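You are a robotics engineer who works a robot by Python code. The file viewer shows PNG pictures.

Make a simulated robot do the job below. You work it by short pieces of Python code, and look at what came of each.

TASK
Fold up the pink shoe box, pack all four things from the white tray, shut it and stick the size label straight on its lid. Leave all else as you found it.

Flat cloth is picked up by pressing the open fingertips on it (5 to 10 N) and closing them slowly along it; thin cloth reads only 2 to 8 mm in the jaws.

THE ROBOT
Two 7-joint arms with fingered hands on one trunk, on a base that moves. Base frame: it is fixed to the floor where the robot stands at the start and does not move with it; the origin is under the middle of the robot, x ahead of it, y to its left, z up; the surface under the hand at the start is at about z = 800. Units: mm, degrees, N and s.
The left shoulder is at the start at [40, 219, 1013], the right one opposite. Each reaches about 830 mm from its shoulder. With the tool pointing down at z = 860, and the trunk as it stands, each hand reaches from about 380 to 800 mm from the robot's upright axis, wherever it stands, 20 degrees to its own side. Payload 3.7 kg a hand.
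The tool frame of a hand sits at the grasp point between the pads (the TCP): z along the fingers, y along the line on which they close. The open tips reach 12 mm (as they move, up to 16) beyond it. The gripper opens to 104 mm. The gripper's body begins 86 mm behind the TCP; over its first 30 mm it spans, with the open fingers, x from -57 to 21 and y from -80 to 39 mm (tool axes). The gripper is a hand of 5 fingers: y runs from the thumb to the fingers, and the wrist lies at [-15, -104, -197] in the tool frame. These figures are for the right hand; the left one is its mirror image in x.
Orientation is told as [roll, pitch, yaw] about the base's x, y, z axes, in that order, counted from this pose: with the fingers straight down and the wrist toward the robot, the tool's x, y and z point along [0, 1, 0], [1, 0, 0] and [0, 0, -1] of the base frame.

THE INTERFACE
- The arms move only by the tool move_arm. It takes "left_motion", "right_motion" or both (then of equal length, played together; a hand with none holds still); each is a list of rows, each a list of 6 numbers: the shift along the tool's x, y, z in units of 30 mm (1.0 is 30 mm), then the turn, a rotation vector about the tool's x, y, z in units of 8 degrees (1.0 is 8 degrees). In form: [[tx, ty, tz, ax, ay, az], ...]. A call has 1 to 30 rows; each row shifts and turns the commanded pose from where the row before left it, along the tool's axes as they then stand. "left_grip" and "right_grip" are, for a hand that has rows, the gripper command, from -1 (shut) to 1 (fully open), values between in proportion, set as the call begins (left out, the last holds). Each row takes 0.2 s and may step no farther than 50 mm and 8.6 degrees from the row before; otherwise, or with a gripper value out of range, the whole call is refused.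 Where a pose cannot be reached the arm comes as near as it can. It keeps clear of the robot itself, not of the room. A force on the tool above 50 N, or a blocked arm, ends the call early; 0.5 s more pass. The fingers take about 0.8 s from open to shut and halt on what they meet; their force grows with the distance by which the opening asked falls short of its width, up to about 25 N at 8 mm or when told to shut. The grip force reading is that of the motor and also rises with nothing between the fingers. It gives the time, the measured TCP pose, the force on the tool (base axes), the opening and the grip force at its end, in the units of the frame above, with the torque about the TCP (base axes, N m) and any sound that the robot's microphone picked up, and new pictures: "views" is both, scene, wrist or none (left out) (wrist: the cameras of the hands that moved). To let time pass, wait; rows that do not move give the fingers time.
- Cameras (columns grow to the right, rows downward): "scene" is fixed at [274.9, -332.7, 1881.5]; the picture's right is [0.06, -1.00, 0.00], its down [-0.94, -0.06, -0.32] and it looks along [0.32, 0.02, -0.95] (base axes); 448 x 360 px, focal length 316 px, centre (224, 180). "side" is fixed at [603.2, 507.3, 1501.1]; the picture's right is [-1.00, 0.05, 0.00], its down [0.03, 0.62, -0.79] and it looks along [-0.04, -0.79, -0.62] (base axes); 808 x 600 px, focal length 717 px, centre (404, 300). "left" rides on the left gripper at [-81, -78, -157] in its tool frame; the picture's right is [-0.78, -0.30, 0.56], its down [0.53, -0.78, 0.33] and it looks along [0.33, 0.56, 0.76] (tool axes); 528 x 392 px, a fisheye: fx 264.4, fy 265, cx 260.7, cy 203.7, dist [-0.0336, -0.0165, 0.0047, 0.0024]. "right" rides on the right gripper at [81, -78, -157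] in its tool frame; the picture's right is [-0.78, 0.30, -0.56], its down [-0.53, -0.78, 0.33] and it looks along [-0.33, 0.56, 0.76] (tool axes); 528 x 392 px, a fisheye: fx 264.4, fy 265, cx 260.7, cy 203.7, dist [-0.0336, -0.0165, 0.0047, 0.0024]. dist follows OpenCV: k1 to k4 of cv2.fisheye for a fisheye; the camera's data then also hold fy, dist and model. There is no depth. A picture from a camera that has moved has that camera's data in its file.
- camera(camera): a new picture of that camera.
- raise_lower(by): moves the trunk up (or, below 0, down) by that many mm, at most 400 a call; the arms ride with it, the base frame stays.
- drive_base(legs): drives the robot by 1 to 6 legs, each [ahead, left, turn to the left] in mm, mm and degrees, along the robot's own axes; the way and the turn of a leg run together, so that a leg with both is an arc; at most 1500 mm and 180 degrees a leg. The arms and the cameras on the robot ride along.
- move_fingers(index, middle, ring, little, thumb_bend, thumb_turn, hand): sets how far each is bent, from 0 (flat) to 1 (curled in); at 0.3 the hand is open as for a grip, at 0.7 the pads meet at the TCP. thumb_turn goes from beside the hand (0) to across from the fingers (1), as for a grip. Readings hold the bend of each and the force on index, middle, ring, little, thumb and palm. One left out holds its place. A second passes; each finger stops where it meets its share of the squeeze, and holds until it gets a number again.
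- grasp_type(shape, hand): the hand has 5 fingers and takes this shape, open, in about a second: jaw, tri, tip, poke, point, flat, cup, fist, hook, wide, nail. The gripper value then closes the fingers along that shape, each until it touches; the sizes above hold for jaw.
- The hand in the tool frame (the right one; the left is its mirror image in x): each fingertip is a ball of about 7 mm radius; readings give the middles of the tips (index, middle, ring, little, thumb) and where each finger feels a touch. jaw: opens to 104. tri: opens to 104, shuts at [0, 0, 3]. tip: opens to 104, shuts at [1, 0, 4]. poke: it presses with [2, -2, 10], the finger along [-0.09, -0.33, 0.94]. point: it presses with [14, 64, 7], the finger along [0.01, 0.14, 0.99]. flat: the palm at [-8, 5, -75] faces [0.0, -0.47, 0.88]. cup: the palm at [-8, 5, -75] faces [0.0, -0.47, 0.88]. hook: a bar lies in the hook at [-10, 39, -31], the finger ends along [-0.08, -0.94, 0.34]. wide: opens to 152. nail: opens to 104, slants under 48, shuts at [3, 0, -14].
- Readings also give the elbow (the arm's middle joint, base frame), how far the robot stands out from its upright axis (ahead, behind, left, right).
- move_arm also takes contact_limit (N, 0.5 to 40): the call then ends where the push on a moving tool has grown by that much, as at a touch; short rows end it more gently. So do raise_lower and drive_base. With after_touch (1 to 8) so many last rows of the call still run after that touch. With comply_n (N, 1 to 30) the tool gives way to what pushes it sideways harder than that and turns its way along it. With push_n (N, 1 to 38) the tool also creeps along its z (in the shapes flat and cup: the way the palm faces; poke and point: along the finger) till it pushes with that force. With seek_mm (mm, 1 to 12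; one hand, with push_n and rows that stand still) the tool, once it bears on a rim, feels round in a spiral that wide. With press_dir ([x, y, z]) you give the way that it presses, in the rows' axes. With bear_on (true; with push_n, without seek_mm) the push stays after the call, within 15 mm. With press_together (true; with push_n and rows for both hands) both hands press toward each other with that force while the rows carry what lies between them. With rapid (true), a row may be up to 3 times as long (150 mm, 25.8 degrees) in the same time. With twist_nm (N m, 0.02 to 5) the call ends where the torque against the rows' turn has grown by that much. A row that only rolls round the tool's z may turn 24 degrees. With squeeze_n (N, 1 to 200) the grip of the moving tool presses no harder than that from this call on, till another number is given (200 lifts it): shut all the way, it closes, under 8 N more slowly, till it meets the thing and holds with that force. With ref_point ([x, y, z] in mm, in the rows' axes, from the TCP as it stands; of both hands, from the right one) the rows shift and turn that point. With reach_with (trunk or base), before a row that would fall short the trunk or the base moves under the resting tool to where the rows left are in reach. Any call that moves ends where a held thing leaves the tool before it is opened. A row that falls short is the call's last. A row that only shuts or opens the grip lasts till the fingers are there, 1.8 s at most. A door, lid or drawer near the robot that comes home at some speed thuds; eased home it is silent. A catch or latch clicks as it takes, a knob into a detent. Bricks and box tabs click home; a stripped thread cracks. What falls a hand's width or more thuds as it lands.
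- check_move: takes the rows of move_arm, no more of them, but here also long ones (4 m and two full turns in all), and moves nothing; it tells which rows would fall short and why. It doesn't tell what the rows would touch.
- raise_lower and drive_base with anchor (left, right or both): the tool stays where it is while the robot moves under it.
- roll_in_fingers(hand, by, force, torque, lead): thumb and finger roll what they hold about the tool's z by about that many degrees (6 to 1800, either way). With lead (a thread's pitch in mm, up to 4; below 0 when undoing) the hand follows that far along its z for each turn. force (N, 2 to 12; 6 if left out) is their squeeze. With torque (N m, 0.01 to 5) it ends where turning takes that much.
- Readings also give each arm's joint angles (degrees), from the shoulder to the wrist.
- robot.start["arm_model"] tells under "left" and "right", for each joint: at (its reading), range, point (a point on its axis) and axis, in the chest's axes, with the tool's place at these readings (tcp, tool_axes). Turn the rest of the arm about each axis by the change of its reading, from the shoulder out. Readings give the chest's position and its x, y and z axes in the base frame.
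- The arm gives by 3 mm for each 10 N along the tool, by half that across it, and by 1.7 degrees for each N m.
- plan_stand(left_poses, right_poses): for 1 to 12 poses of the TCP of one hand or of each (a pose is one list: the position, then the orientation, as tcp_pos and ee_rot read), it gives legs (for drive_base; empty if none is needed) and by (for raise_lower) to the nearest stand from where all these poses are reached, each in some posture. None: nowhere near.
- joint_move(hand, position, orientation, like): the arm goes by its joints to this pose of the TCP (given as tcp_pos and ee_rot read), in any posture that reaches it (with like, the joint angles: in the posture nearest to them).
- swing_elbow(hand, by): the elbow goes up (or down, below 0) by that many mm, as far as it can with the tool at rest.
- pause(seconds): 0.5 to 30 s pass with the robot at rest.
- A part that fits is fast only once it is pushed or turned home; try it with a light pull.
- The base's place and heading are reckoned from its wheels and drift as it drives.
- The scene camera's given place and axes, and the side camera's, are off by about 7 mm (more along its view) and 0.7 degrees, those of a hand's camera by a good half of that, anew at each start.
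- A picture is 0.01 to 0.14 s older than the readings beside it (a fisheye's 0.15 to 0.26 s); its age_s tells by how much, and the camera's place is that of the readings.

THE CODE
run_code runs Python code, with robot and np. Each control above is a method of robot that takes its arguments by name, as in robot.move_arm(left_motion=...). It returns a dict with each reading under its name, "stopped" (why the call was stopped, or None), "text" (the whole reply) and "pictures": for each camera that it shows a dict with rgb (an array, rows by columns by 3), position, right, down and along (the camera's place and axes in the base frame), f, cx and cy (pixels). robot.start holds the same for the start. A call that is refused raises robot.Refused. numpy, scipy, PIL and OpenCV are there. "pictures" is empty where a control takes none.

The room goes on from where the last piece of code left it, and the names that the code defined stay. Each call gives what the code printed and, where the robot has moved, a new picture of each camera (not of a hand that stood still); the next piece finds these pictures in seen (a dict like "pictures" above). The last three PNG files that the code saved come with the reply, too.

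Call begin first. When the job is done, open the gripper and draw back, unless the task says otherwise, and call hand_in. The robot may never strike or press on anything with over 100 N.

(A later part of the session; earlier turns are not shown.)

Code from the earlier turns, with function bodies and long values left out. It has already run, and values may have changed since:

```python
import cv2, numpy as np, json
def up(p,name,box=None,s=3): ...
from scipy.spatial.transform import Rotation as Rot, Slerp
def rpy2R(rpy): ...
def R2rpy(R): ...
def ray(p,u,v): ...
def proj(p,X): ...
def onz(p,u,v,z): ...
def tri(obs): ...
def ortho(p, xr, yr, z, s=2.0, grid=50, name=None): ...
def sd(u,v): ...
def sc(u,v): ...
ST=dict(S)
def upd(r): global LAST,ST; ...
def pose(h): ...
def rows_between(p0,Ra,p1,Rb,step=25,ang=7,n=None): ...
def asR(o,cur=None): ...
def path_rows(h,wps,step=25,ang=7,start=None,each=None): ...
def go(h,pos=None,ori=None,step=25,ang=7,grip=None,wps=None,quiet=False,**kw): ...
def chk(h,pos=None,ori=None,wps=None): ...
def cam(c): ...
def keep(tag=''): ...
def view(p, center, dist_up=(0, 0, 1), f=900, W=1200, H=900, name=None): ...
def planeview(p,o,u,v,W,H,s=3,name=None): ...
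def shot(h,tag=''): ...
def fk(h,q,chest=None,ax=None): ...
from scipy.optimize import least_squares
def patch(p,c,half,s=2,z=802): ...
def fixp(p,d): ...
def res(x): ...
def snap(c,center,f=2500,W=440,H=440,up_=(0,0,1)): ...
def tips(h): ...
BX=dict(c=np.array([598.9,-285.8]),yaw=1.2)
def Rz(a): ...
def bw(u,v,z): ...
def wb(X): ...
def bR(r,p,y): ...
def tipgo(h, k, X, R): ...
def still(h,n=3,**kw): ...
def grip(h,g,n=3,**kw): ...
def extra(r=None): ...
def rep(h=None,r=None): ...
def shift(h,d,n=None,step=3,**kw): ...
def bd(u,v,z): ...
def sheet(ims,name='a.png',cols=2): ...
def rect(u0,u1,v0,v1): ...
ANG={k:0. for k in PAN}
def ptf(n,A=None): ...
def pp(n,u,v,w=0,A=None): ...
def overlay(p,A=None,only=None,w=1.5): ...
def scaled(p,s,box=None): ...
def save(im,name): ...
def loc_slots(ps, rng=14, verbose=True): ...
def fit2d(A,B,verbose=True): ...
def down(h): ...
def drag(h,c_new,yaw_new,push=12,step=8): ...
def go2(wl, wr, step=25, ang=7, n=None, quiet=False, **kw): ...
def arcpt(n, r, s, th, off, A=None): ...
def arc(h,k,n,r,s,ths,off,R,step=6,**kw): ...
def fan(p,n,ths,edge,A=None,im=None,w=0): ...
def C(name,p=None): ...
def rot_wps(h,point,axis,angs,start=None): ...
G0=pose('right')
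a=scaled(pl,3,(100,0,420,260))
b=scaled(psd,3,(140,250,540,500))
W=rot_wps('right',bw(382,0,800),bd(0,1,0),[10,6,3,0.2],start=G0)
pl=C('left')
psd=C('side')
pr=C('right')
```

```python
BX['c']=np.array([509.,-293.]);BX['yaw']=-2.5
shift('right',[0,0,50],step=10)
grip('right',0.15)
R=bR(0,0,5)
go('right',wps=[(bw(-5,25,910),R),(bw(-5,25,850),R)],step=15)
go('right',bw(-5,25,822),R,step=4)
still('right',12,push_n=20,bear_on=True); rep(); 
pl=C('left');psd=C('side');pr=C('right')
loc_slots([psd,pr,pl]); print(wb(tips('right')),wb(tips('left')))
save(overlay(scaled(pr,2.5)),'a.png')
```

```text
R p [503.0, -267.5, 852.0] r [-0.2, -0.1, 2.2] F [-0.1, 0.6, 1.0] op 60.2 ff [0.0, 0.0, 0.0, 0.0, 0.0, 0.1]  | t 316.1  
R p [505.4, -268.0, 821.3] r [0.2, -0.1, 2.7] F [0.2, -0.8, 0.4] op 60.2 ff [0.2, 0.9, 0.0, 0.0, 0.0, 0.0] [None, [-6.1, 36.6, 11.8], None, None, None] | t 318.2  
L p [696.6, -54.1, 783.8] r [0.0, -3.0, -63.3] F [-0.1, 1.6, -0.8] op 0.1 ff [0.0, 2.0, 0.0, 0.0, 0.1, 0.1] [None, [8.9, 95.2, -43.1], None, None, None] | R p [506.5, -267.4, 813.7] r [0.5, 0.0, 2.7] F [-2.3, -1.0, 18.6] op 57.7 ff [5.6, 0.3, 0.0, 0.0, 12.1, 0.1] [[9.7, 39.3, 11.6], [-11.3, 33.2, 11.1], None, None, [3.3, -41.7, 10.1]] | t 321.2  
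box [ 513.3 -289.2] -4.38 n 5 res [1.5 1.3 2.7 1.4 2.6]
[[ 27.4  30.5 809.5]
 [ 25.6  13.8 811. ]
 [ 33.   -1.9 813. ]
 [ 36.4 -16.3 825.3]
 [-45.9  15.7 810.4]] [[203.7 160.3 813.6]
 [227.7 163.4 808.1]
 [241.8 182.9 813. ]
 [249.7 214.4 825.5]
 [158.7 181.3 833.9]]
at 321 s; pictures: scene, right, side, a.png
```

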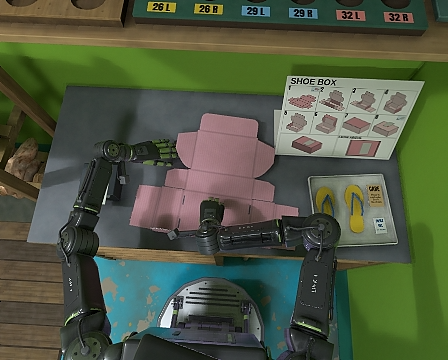

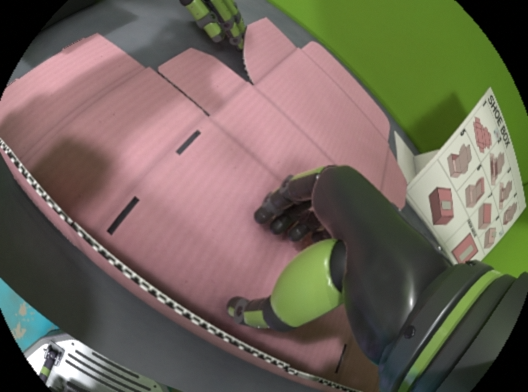

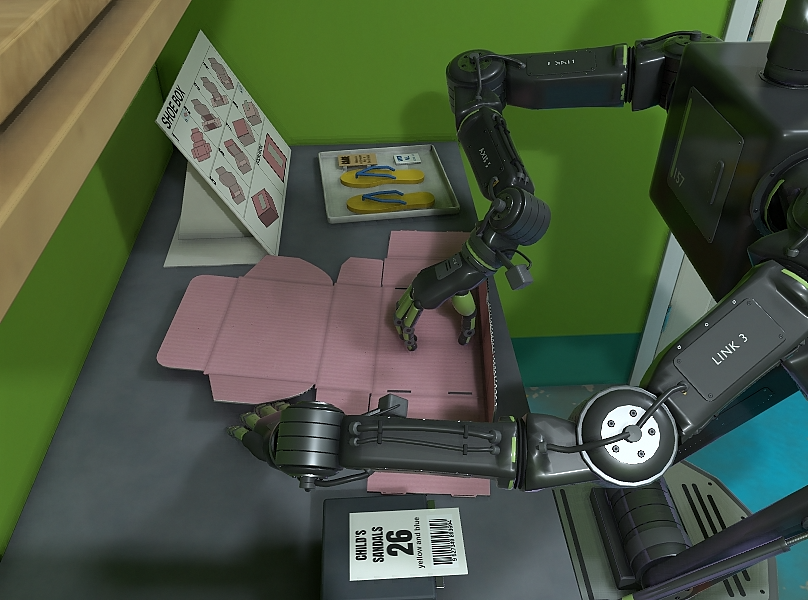

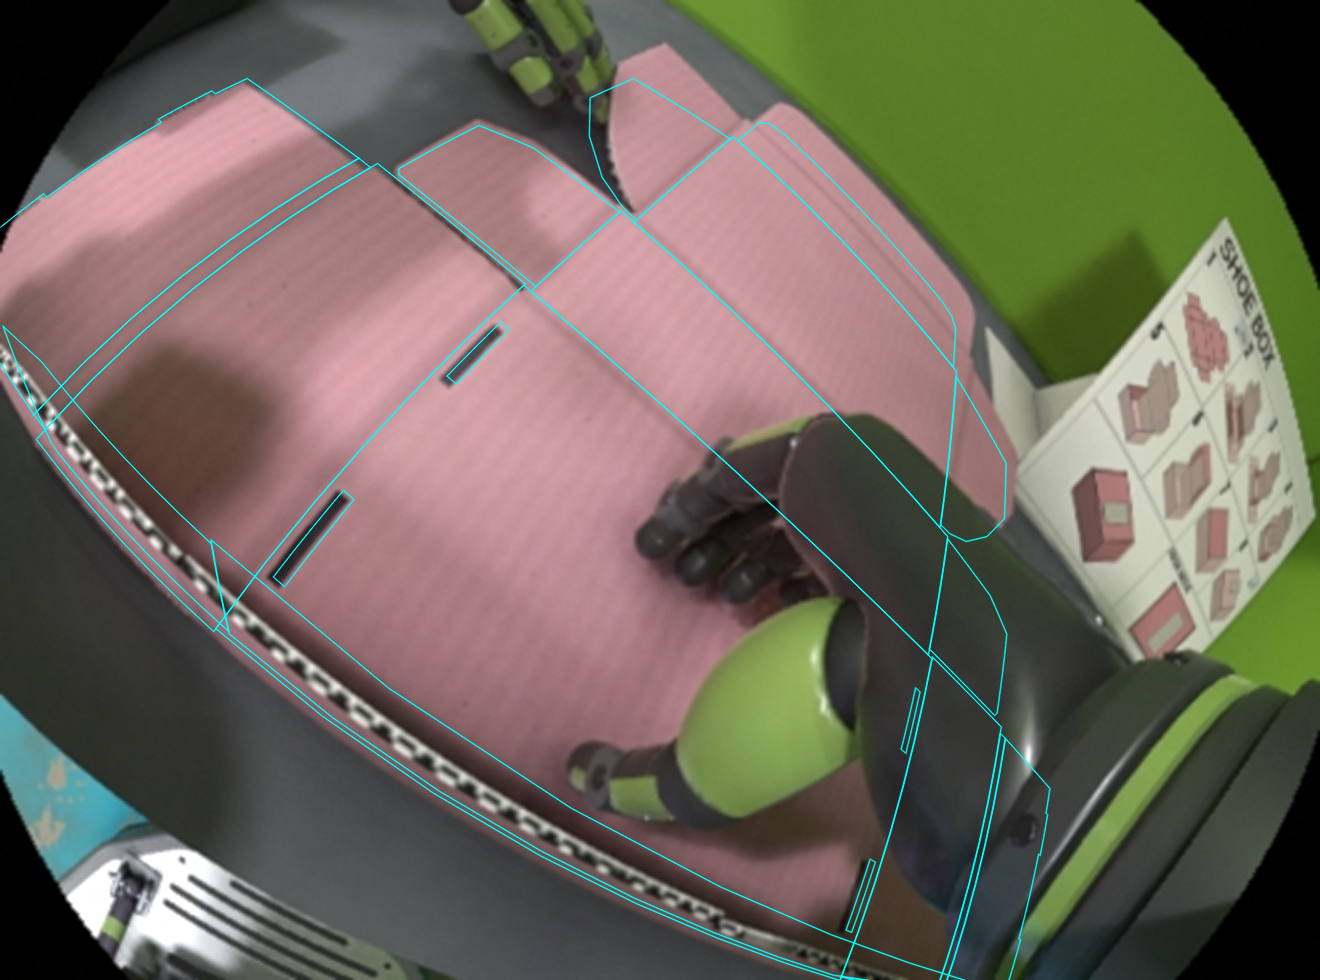

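```python
def L(X,pit,yaw): 
    Q=bR(0,pit,yaw); return (tipgo('left',0,X,Q),Q)
go('left',wps=[L(bw(212,140,820),-5,-61)],step=4)
go('left',wps=[L(bw(219,112,836),-10,-63)],step=4)
save(scaled(C('right'),2)['rgb'],'a.png')
go('left',wps=[L(arcpt('B',150,105,30,-9),-15,-66)],step=5)
go('left',wps=[L(arcpt('B',150,105,45,-9),-18,-70)],step=5); rep('right')
save(scaled(C('right'),2)['rgb'],'b.png')
```

```text
L p [708.2, -74.1, 786.5] r [0.3, -5.2, -65.4] F [-0.7, 1.2, -1.1] op 0.1 ff [0.3, 1.8, 0.0, 0.0, 0.0, 0.0] [None, [8.4, 80.7, -57.1], None, None, None] | t 322.9  
L p [716.2, -104.4, 791.0] r [-0.5, -9.6, -67.3] F [0.1, 4.0, -2.7] op 96.0 ff [4.5, 0.0, 0.0, 0.1, 0.1, 0.0] [[-16.8, 92.7, -49.0], None, None, None, None] | t 325.2  
L p [715.9, -114.6, 813.7] r [0.5, -14.8, -70.6] F [-1.3, 2.9, -5.3] op 96.0 ff [2.6, 0.0, 0.1, 0.0, 3.3, 0.0] [[-16.0, 99.3, -29.3], None, None, None, [-43.3, 63.2, -48.2]] | t 327.3  
L p [701.9, -115.5, 848.5] r [-0.3, -17.9, -74.1] F [-0.6, 4.1, -5.0] op 0.1 ff [3.5, 0.0, 0.0, 0.0, 2.9, 0.0] [[-16.1, 100.7, -24.3], None, None, None, [-47.2, 61.6, -46.2]] | t 329.4  
R p [509.5, -268.6, 814.9] r [0.4, 0.0, 2.3] F [2.4, -3.5, 20.8] op 59.3 ff [5.3, 1.0, 0.0, 0.0, 14.7, 0.0] [[8.5, 39.8, 11.6], [-10.8, 35.1, 11.8], None, None, [2.3, -41.3, 12.3]] | t 329.4
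at 330 s; pictures: scene, left, side, a.png, b.png
```

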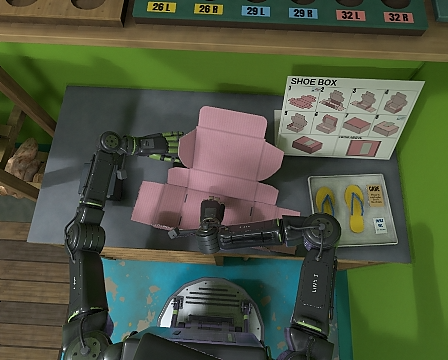

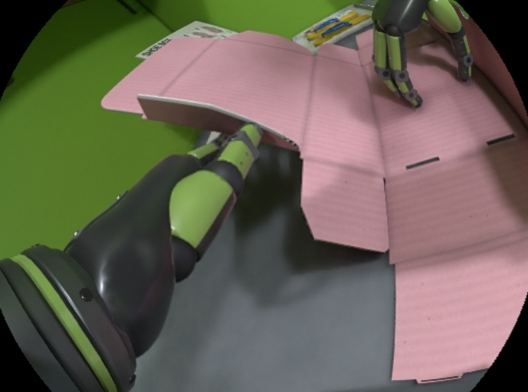

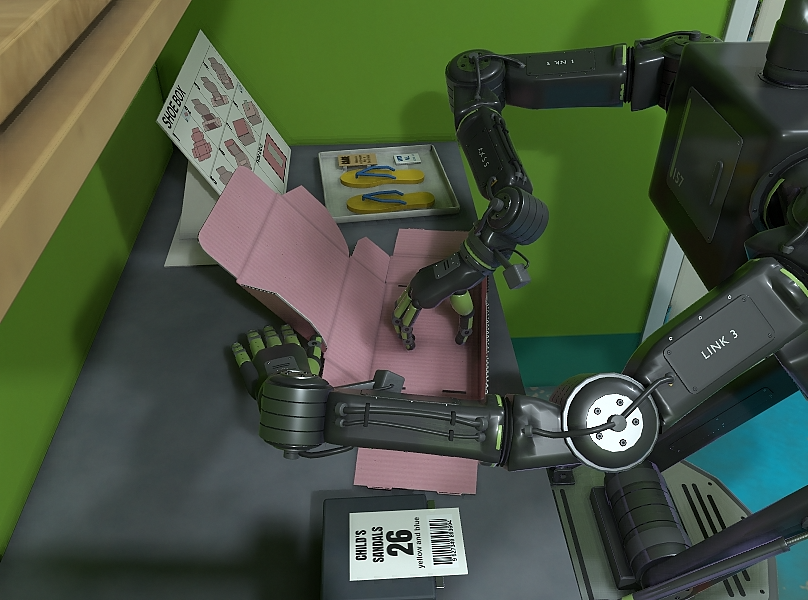

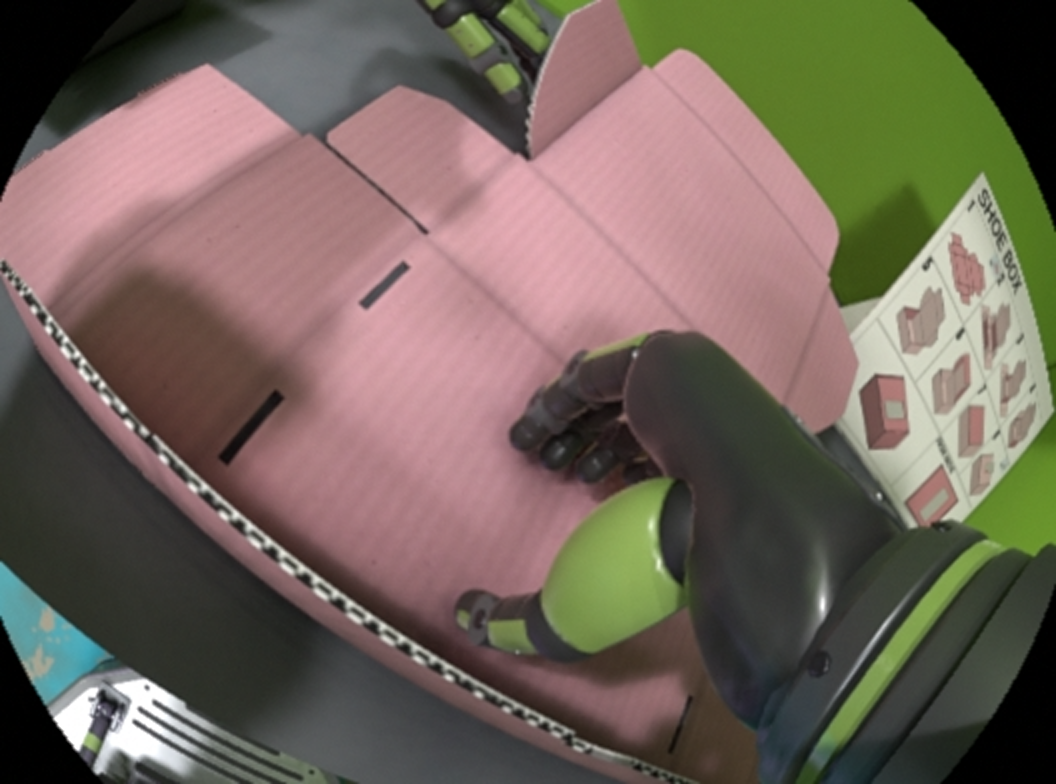

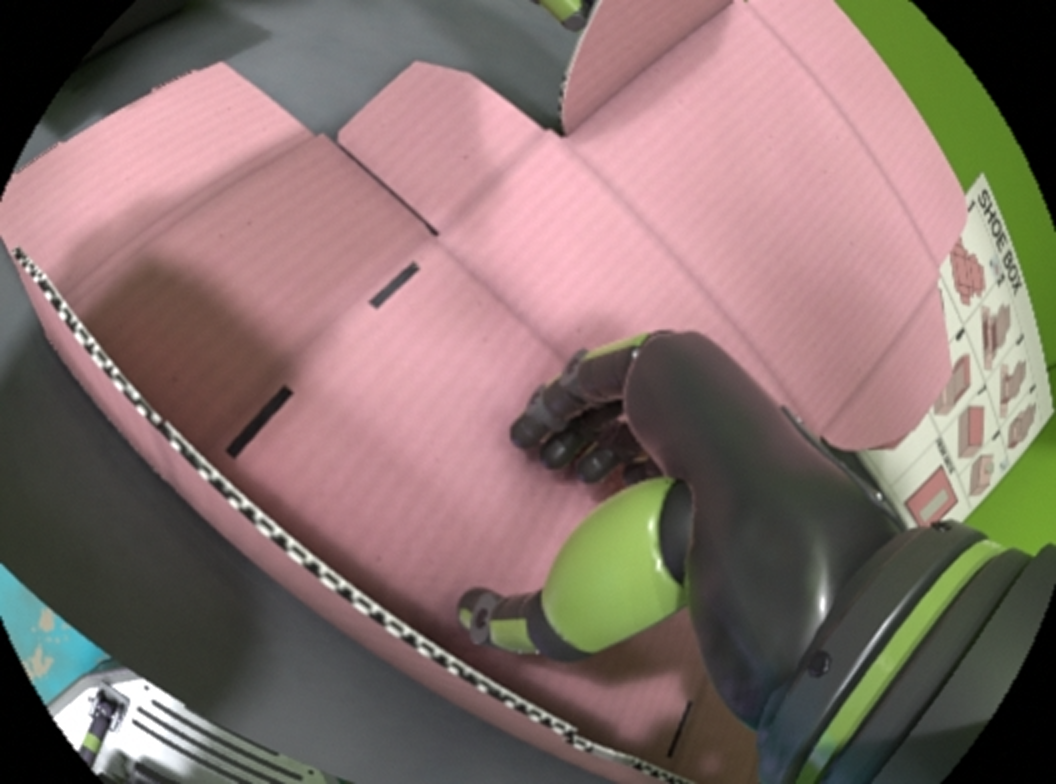

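```python
pl=C('left');psd=C('side');pr=C('right');psc=C('scene')
BX['yaw']=-6
loc_slots([psd,pr,pl]); print(wb(tips('left')))
ANG.update(B=27,lid=25,WL=65)
save(overlay(scaled(psd,3,(160,140,520,500))),'a.png'); save(overlay(scaled(pl,2.5)),'b.png'); save(overlay(scaled(pr,2.5)),'c.png')
```

```text
too few [[ 42.  116.9]
 [ 42.  116.9]]
[[190.7 110.3 898.8]
 [213.7 108.7 894.6]
 [231.  125.4 901.2]
 [243.1 157.6 907.3]
 [145.5 140.6 909.8]]
at 330 s; pictures: a.png, b.png, c.png
```

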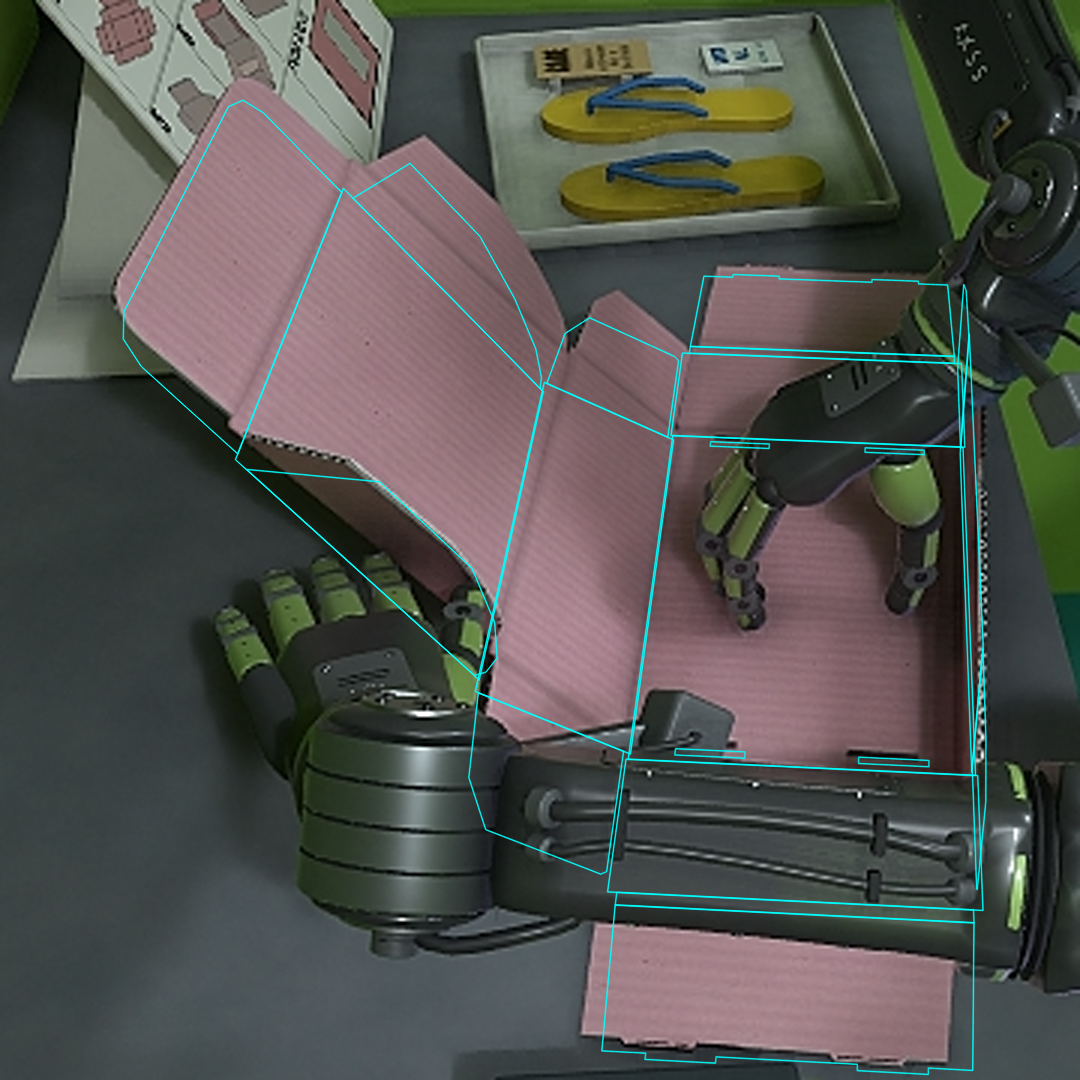

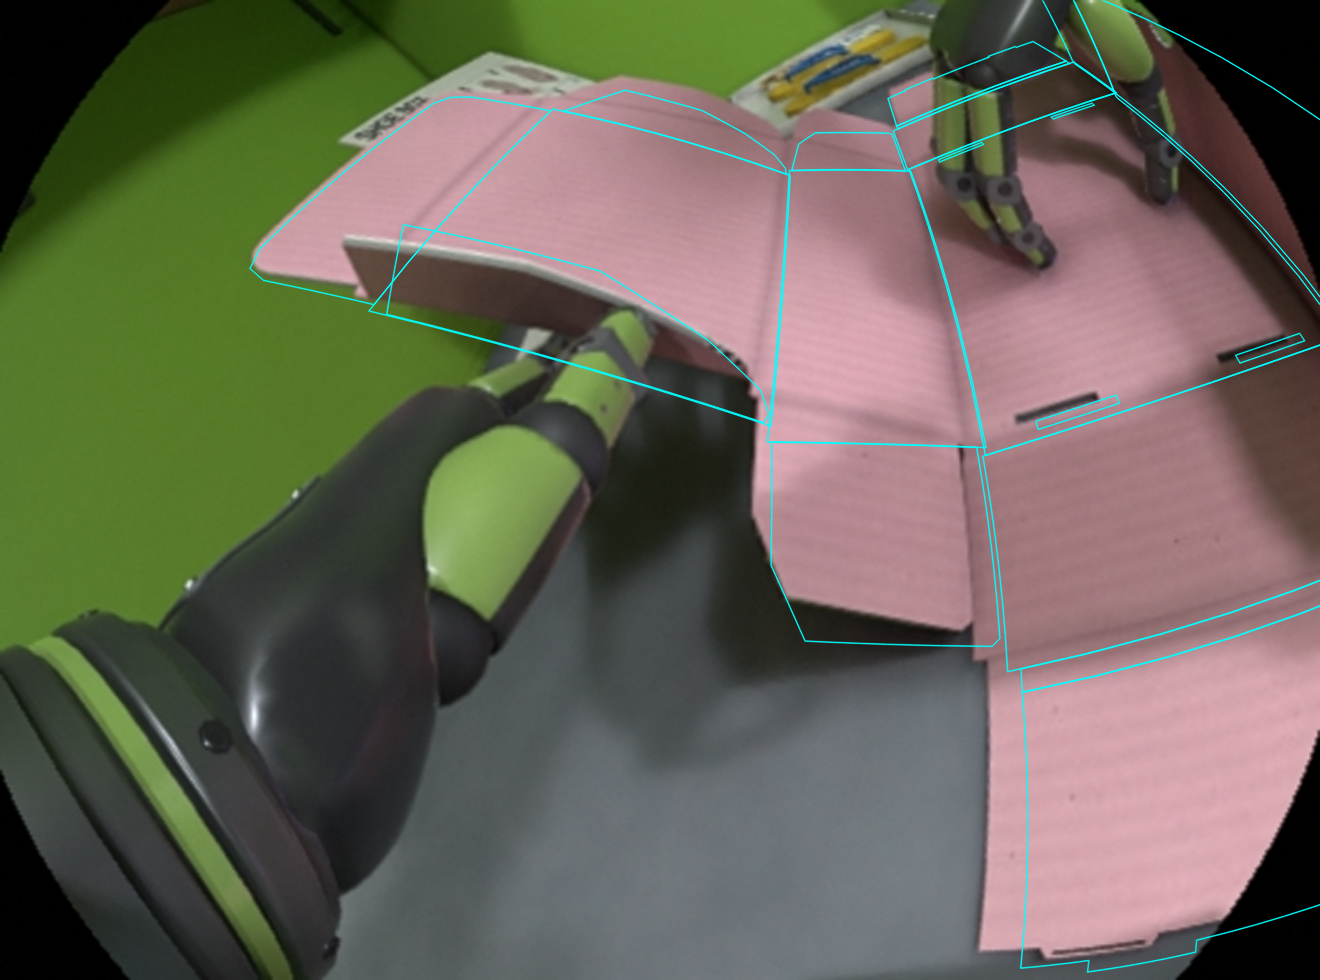

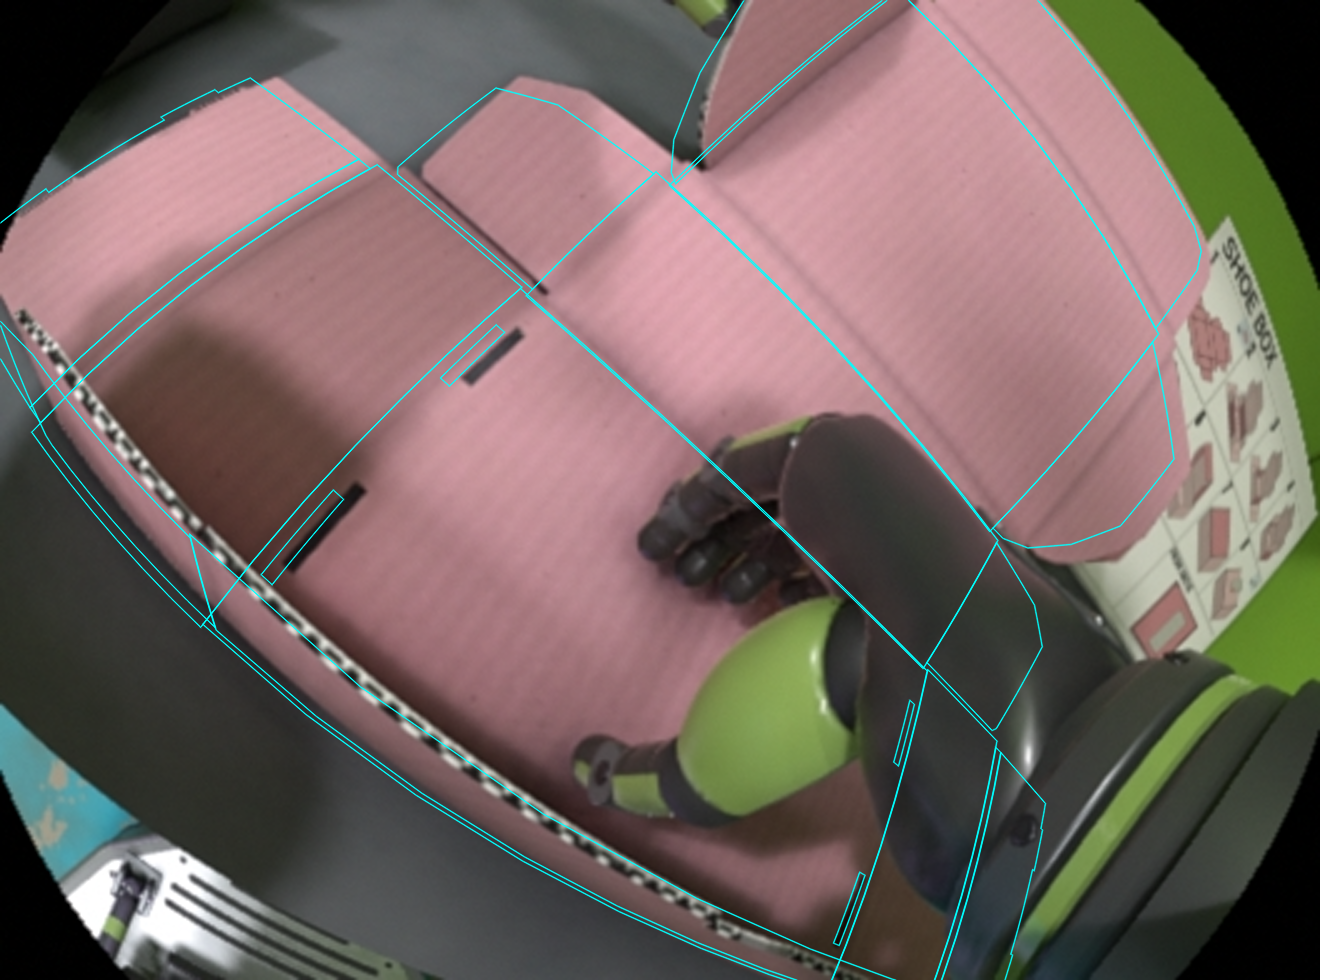

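```python
def fit(obs,angs,posefit=True):
    # obs: (picture,panel,(u,v),(px,py)[,w])
    x0=([*BX['c'],BX['yaw']] if posefit else [])+[ANG[a] for a in angs]
    def setx(x):
        if posefit: BX['c']=np.array(x[:2]);BX['yaw']=float(x[2]);x=x[3:]
        for a,t in zip(angs,x): ANG[a]=float(t)
    def f(x):
        setx(x);r=[]
        for ob in obs:
            p,n,uv,px=ob[:4];X=pp(n,*uv,ob[4] if len(ob)>4 else 1.0);o,d=ray(p,*px);e=X-o;r+=list(e-d*(e@d))
        return np.array(r)
    s=least_squares(f,x0,loss='soft_l1');setx(s.x)
    print('box',BX['c'],round(BX['yaw'],2),{a:round(ANG[a],1) for a in angs},'res',np.linalg.norm(s.fun.reshape(-1,3),axis=1))
a=scaled(psd,3,(160,140,520,500));b=scaled(pl,2.5);c=scaled(pr,2.5)
fit([(a,'IL',(73.5,284),(582,1034)),(a,'IL',(-73.5,284),(948,1061)),(a,'base',(-42,116.9),(884,755)),(a,'IR',(73.5,-284),(717,267)),(a,'BeR',(139,-194.5),(617,291)),(a,'WR',(279,-180.5),(425,136)),(a,'lid',(310,111.5),(230,428)),(a,'WL',(279,180.5),(349,461)),
(b,'base',(42,116.9),(1057,408)),(b,'base',(-42,116.9),(1252,349)),(b,'IL',(73.5,284),(980,949)),(b,'BeL',(139,194.5),(790,597)),(b,'WL',(279,180.5),(343,238)),(b,'lid',(310,111.5),(355,296)),
(c,'base',(42,116.9),(492,357)),(c,'IL',(73.5,284),(276,77)),(c,'BeL',(139,194.5),(520,76))],['B','lid','WL'])
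def inpanel(n,X):
    R,t=ptf(n);return (np.array(X)-t)@R
print(inpanel('lid',tips('left'))); print(wb(tips('right')))
```

```text
box [ 514.5 -293.6] -7.76 {'B': 43.9, 'lid': 2.0, 'WL': 53.8} res [1.9 1.7 1.3 2.6 0.9 0.6 0.6 1.7 1.8 2.2 1.3 1.9 3.5 5.2 0.6 0.3 0.4]
[[223.  120.3  -6. ]
 [236.  119.3 -25.5]
 [252.5 136.6 -33. ]
 [264.6 169.1 -36.7]
 [198.9 149.2  34.7]]
[[ 27.6  35.4 810.2]
 [ 29.   19.4 811.4]
 [ 34.3   3.1 814.2]
 [ 38.5 -11.1 826.6]
 [-42.6  16.8 811.4]]
at 330 s; pictures: none, as the robot has not moved
```

```python
def Lr(X,pit,yaw,roll):
    Q=Rot.from_rotvec(bd(0,-1,0)*np.radians(roll)).as_matrix()@bR(0,pit,yaw); return (tipgo('left',0,X,Q),Q)
W=[Lr(arcpt('B',146,116,46,-8),-15,-72,20),Lr(arcpt('B',148,104,50,-9),-15,-76,32),Lr(arcpt('B',148,100,65,-9),-15,-80,42),Lr(arcpt('B',148,100,80,-9),-15,-84,50),Lr(arcpt('B',148,100,97,-9),-15,-86,55)]
CAMT={'left':np.array([-81,-78,-157.]),'right':np.array([81,-78,-157.])};WR_={'left':np.array([15,-104,-197.]),'right':np.array([-15,-104,-197.])}
for p,Q in W: print('cam',p+Q@CAMT['left'],'wrist',p+Q@WR_['left'],'thumb',wb(p+Q@np.array(ST['left_fingertips'][4])))
r=chk('left',wps=W)
```

```text
cam [588.4 -13.9 937.2] wrist [660.9  40.2 994.6] thumb [141.4 148.7 898.7]
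cam [588.9 -17.4 919.7] wrist [651.   32.3 991.6] thumb [139.7 139.6 898.8]
cam [568.2 -10.8 925.7] wrist [ 619.1   34.3 1008.6] thumb [112.7 138.3 916.2]
cam [543.9  -0.7 931.1] wrist [ 584.3   39.6 1021.9] thumb [ 80.9 140.9 927.2]
cam [506.7   7.5 929.8] wrist [ 539.5   45.5 1024.5] thumb [ 39.8 142.1 929.4]
every row is in reach
left fingertips at the last pose, as now bent (base frame): [[596.0, -205.0, 953.0], [611.0, -215.0, 968.0], [619.0, -206.0, 989.0], [629.0, -182.0, 1010.0], [572.0, -159.0, 932.0]]
at 330 s; pictures: scene, side
```

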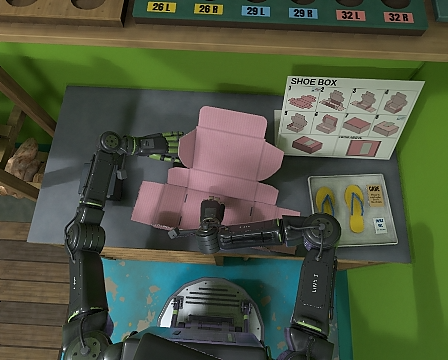

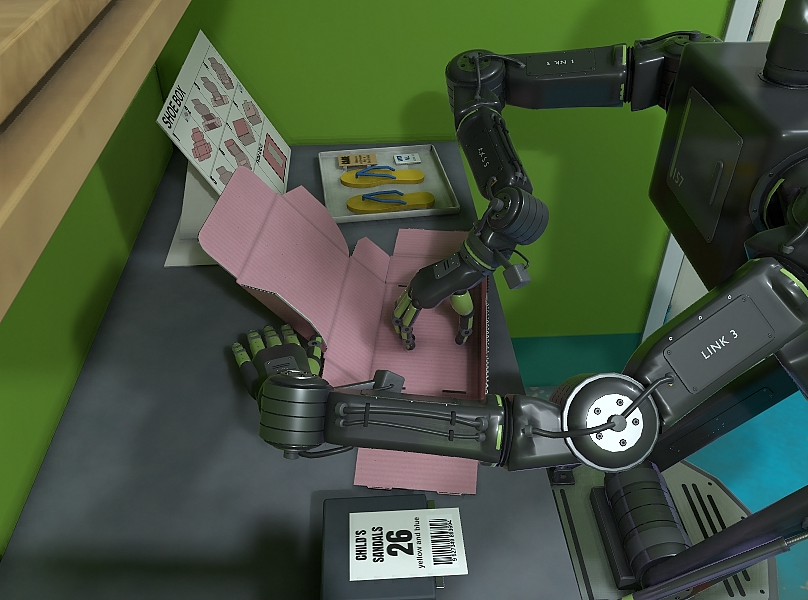

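```python
for w in W:
    r=go('left',wps=[w],step=5,ang=4)
    if r['stopped'] or max(ST['left_finger forces'])>9: break
rep('right')
pl=C('left');psd=C('side');pr=C('right')
loc_slots([psd,pr,pl]);ANG.update(B=93,lid=4,WL=45)
save(overlay(scaled(psd,3,(200,100,560,500))),'a.png'); save(overlay(scaled(pr,2.5)),'c.png')
```

```text
L p [727.0, -119.0, 857.0] r [20.1, -20.8, -85.8] F [2.4, 6.8, -0.7] op 96.1 ff [4.8, 0.0, 0.0, 0.0, 4.2, 0.1] [[-16.4, 102.6, -34.4], None, None, None, [-48.4, 62.1, -46.9]] | t 331.2  
L p [735.7, -135.0, 863.7] r [33.2, -20.0, -94.2] F [1.5, 0.3, -0.6] op 0.0 ff [2.0, 0.1, 0.0, 0.0, 0.6, 0.0] [[-20.0, 99.6, -31.2], None, None, None, [-44.4, 63.8, -47.9]] | t 332.5  
L p [714.2, -129.9, 894.8] r [43.8, -17.4, -100.6] F [2.3, 1.7, -0.9] op 96.0 ff [1.7, 0.0, 0.0, 0.1, 1.1, 0.1] [[-15.2, 94.8, -34.5], None, None, None, [-51.2, 61.4, -48.9]] | t 334.6  
L p [689.5, -127.9, 917.4] r [52.3, -14.1, -106.0] F [2.4, 2.1, -0.8] op 0.0 ff [2.1, 0.0, 0.1, 0.0, 0.5, 0.0] [[-15.9, 92.4, -42.1], None, None, None, [-50.1, 61.4, -49.0]] | t 336.5  
L p [647.9, -122.8, 927.6] r [56.2, -12.1, -107.8] F [1.1, 0.6, 0.4] op 0.0 ff [0.0, 0.0, 0.1, 0.0, 1.7, 0.1] [None, None, None, None, [-50.2, 64.4, -48.6]] | t 338.9  
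R p [507.6, -269.4, 813.4] r [0.3, -0.2, 2.6] F [-0.2, -3.9, 19.7] op 59.0 ff [7.3, 1.1, 0.0, 0.1, 10.5, 0.1] [[7.9, 39.3, 12.1], [-11.0, 34.5, 12.4], None, None, [2.4, -42.7, 11.1]] | t 338.9  
too few [[ 42.  116.9]
 [ 42.  116.9]]
at 339 s; pictures: scene, left, side, a.png, c.png
```

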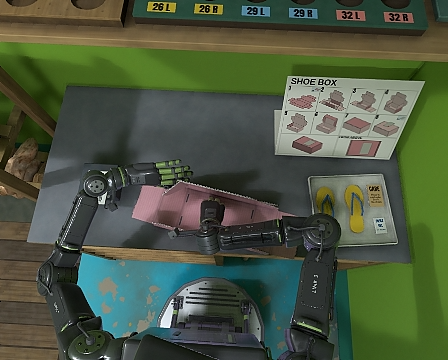

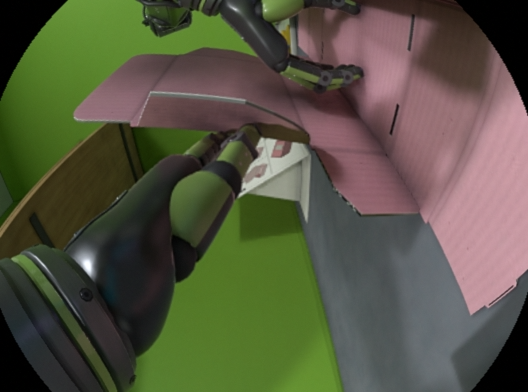

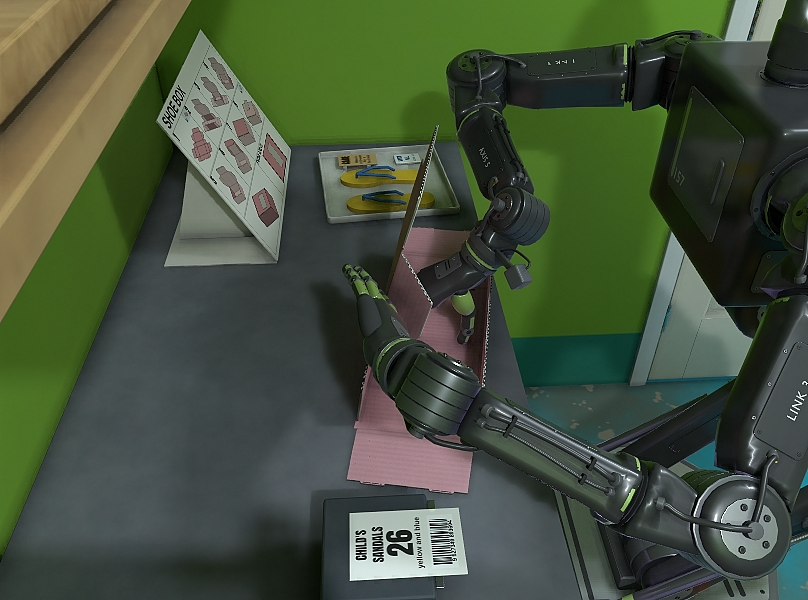

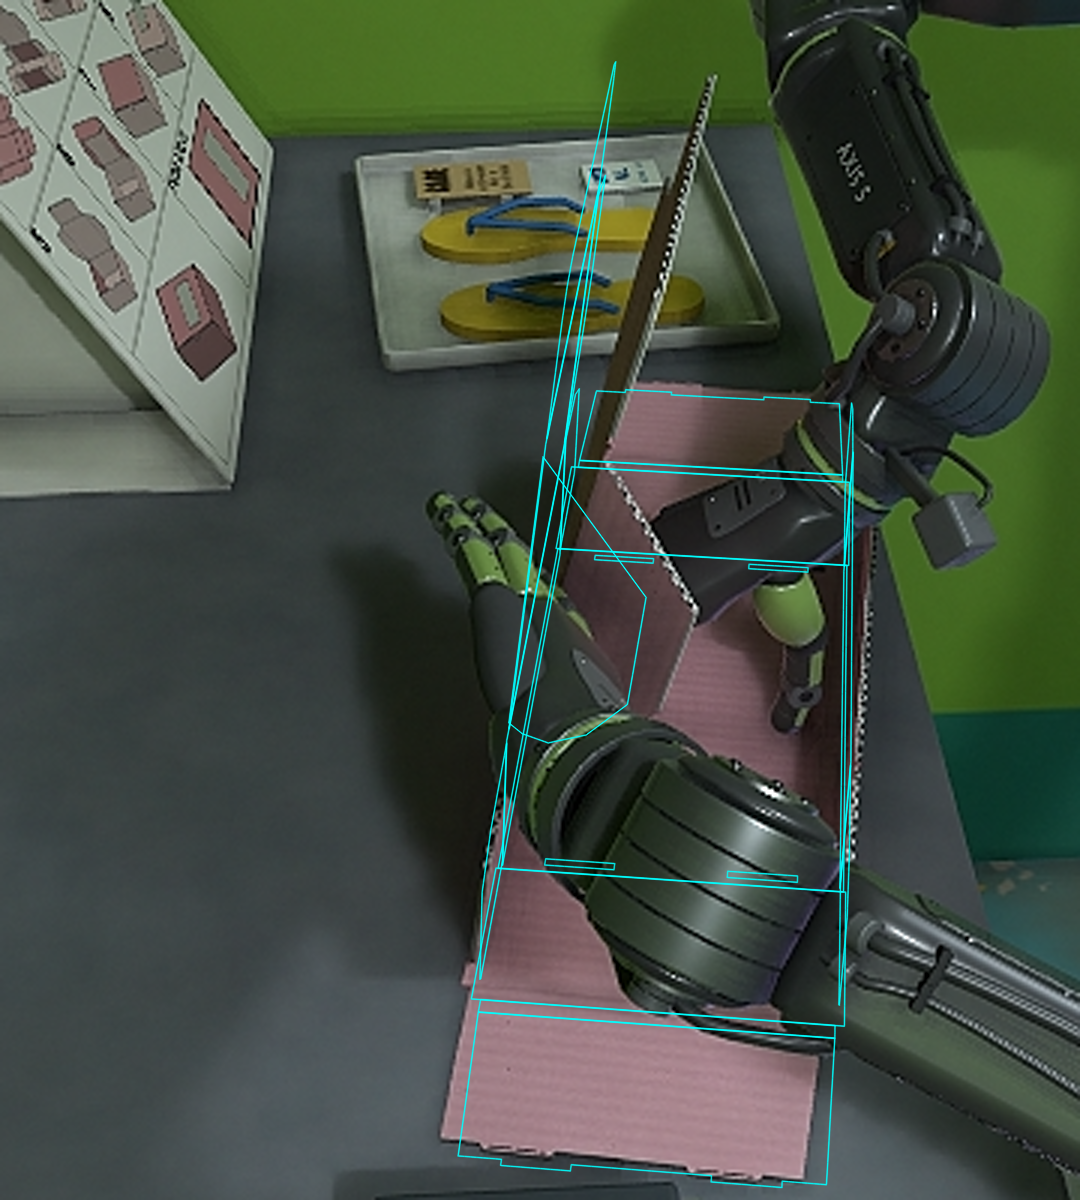

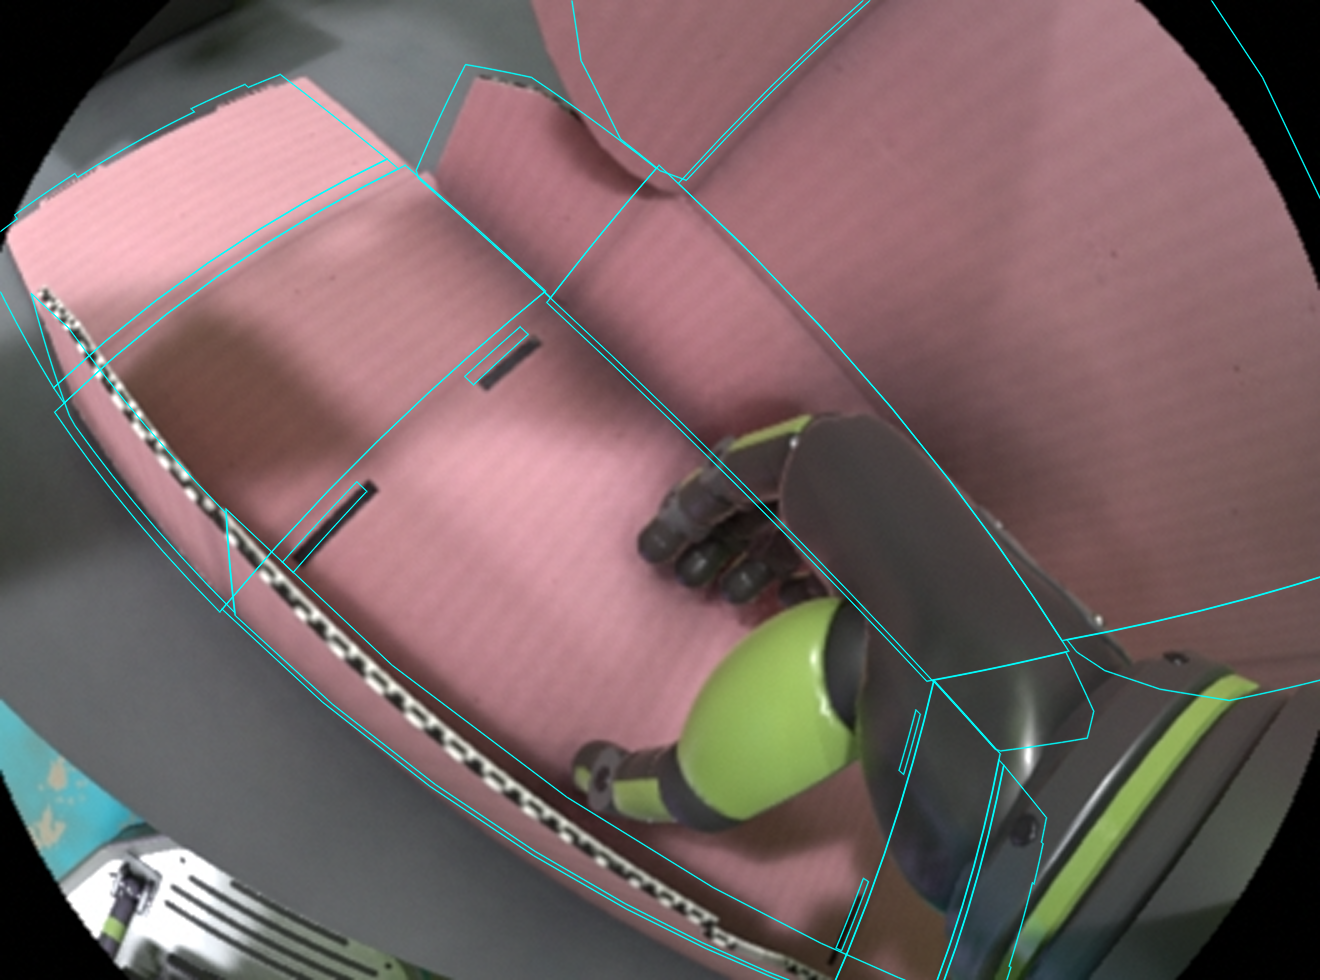

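```python
BX['yaw']=-10.5;BX['c']=np.array([513.5,-299.])
go('left',wps=[Lr(arcpt('B',148,104,80,-12),-15,-82,50),Lr(arcpt('B',148,108,62,-14),-15,-76,45),Lr(arcpt('B',148,112,45,-16),-15,-72,40)],step=8,ang=5)
pl=C('left');psd=C('side');pr=C('right')
loc_slots([psd,pr,pl])
shift('right',[0,0,110],step=15)
grip('right',0.6)
R=bR(0,0,25)
go('right',wps=[(bw(-10,-245,930),R),(bw(0,-245,830),R)])
pl=C('left');psd=C('side');pr=C('right')
loc_slots([psd,pr,pl]);ANG.update(B=62,lid=0,WL=20)
save(overlay(scaled(psd,3,(200,100,560,500))),'a.png'); save(overlay(scaled(pr,2.5)),'c.png')
```

```text
L p [759.5, -143.4, 848.3] r [41.7, -22.5, -96.9] F [-0.4, 0.1, 0.4] op 0.0 ff [0.0, 0.1, 0.0, 0.0, 0.0, 0.0]  | t 343.9  
box [ 509.5 -296.5] -10.85 n 3 res [1.3 1.  0.7]
R p [463.0, -536.3, 830.5] r [0.0, 0.0, 14.1] F [1.0, -0.4, 0.2] op 84.0 ff [0.1, 0.0, 0.0, 0.1, 0.1, 0.0]  | t 350.5  
box [ 510.2 -296.7] -10.23 n 3 res [1.3 0.6 1.7]
at 351 s; pictures: scene, right, left, side, a.png, c.png
```

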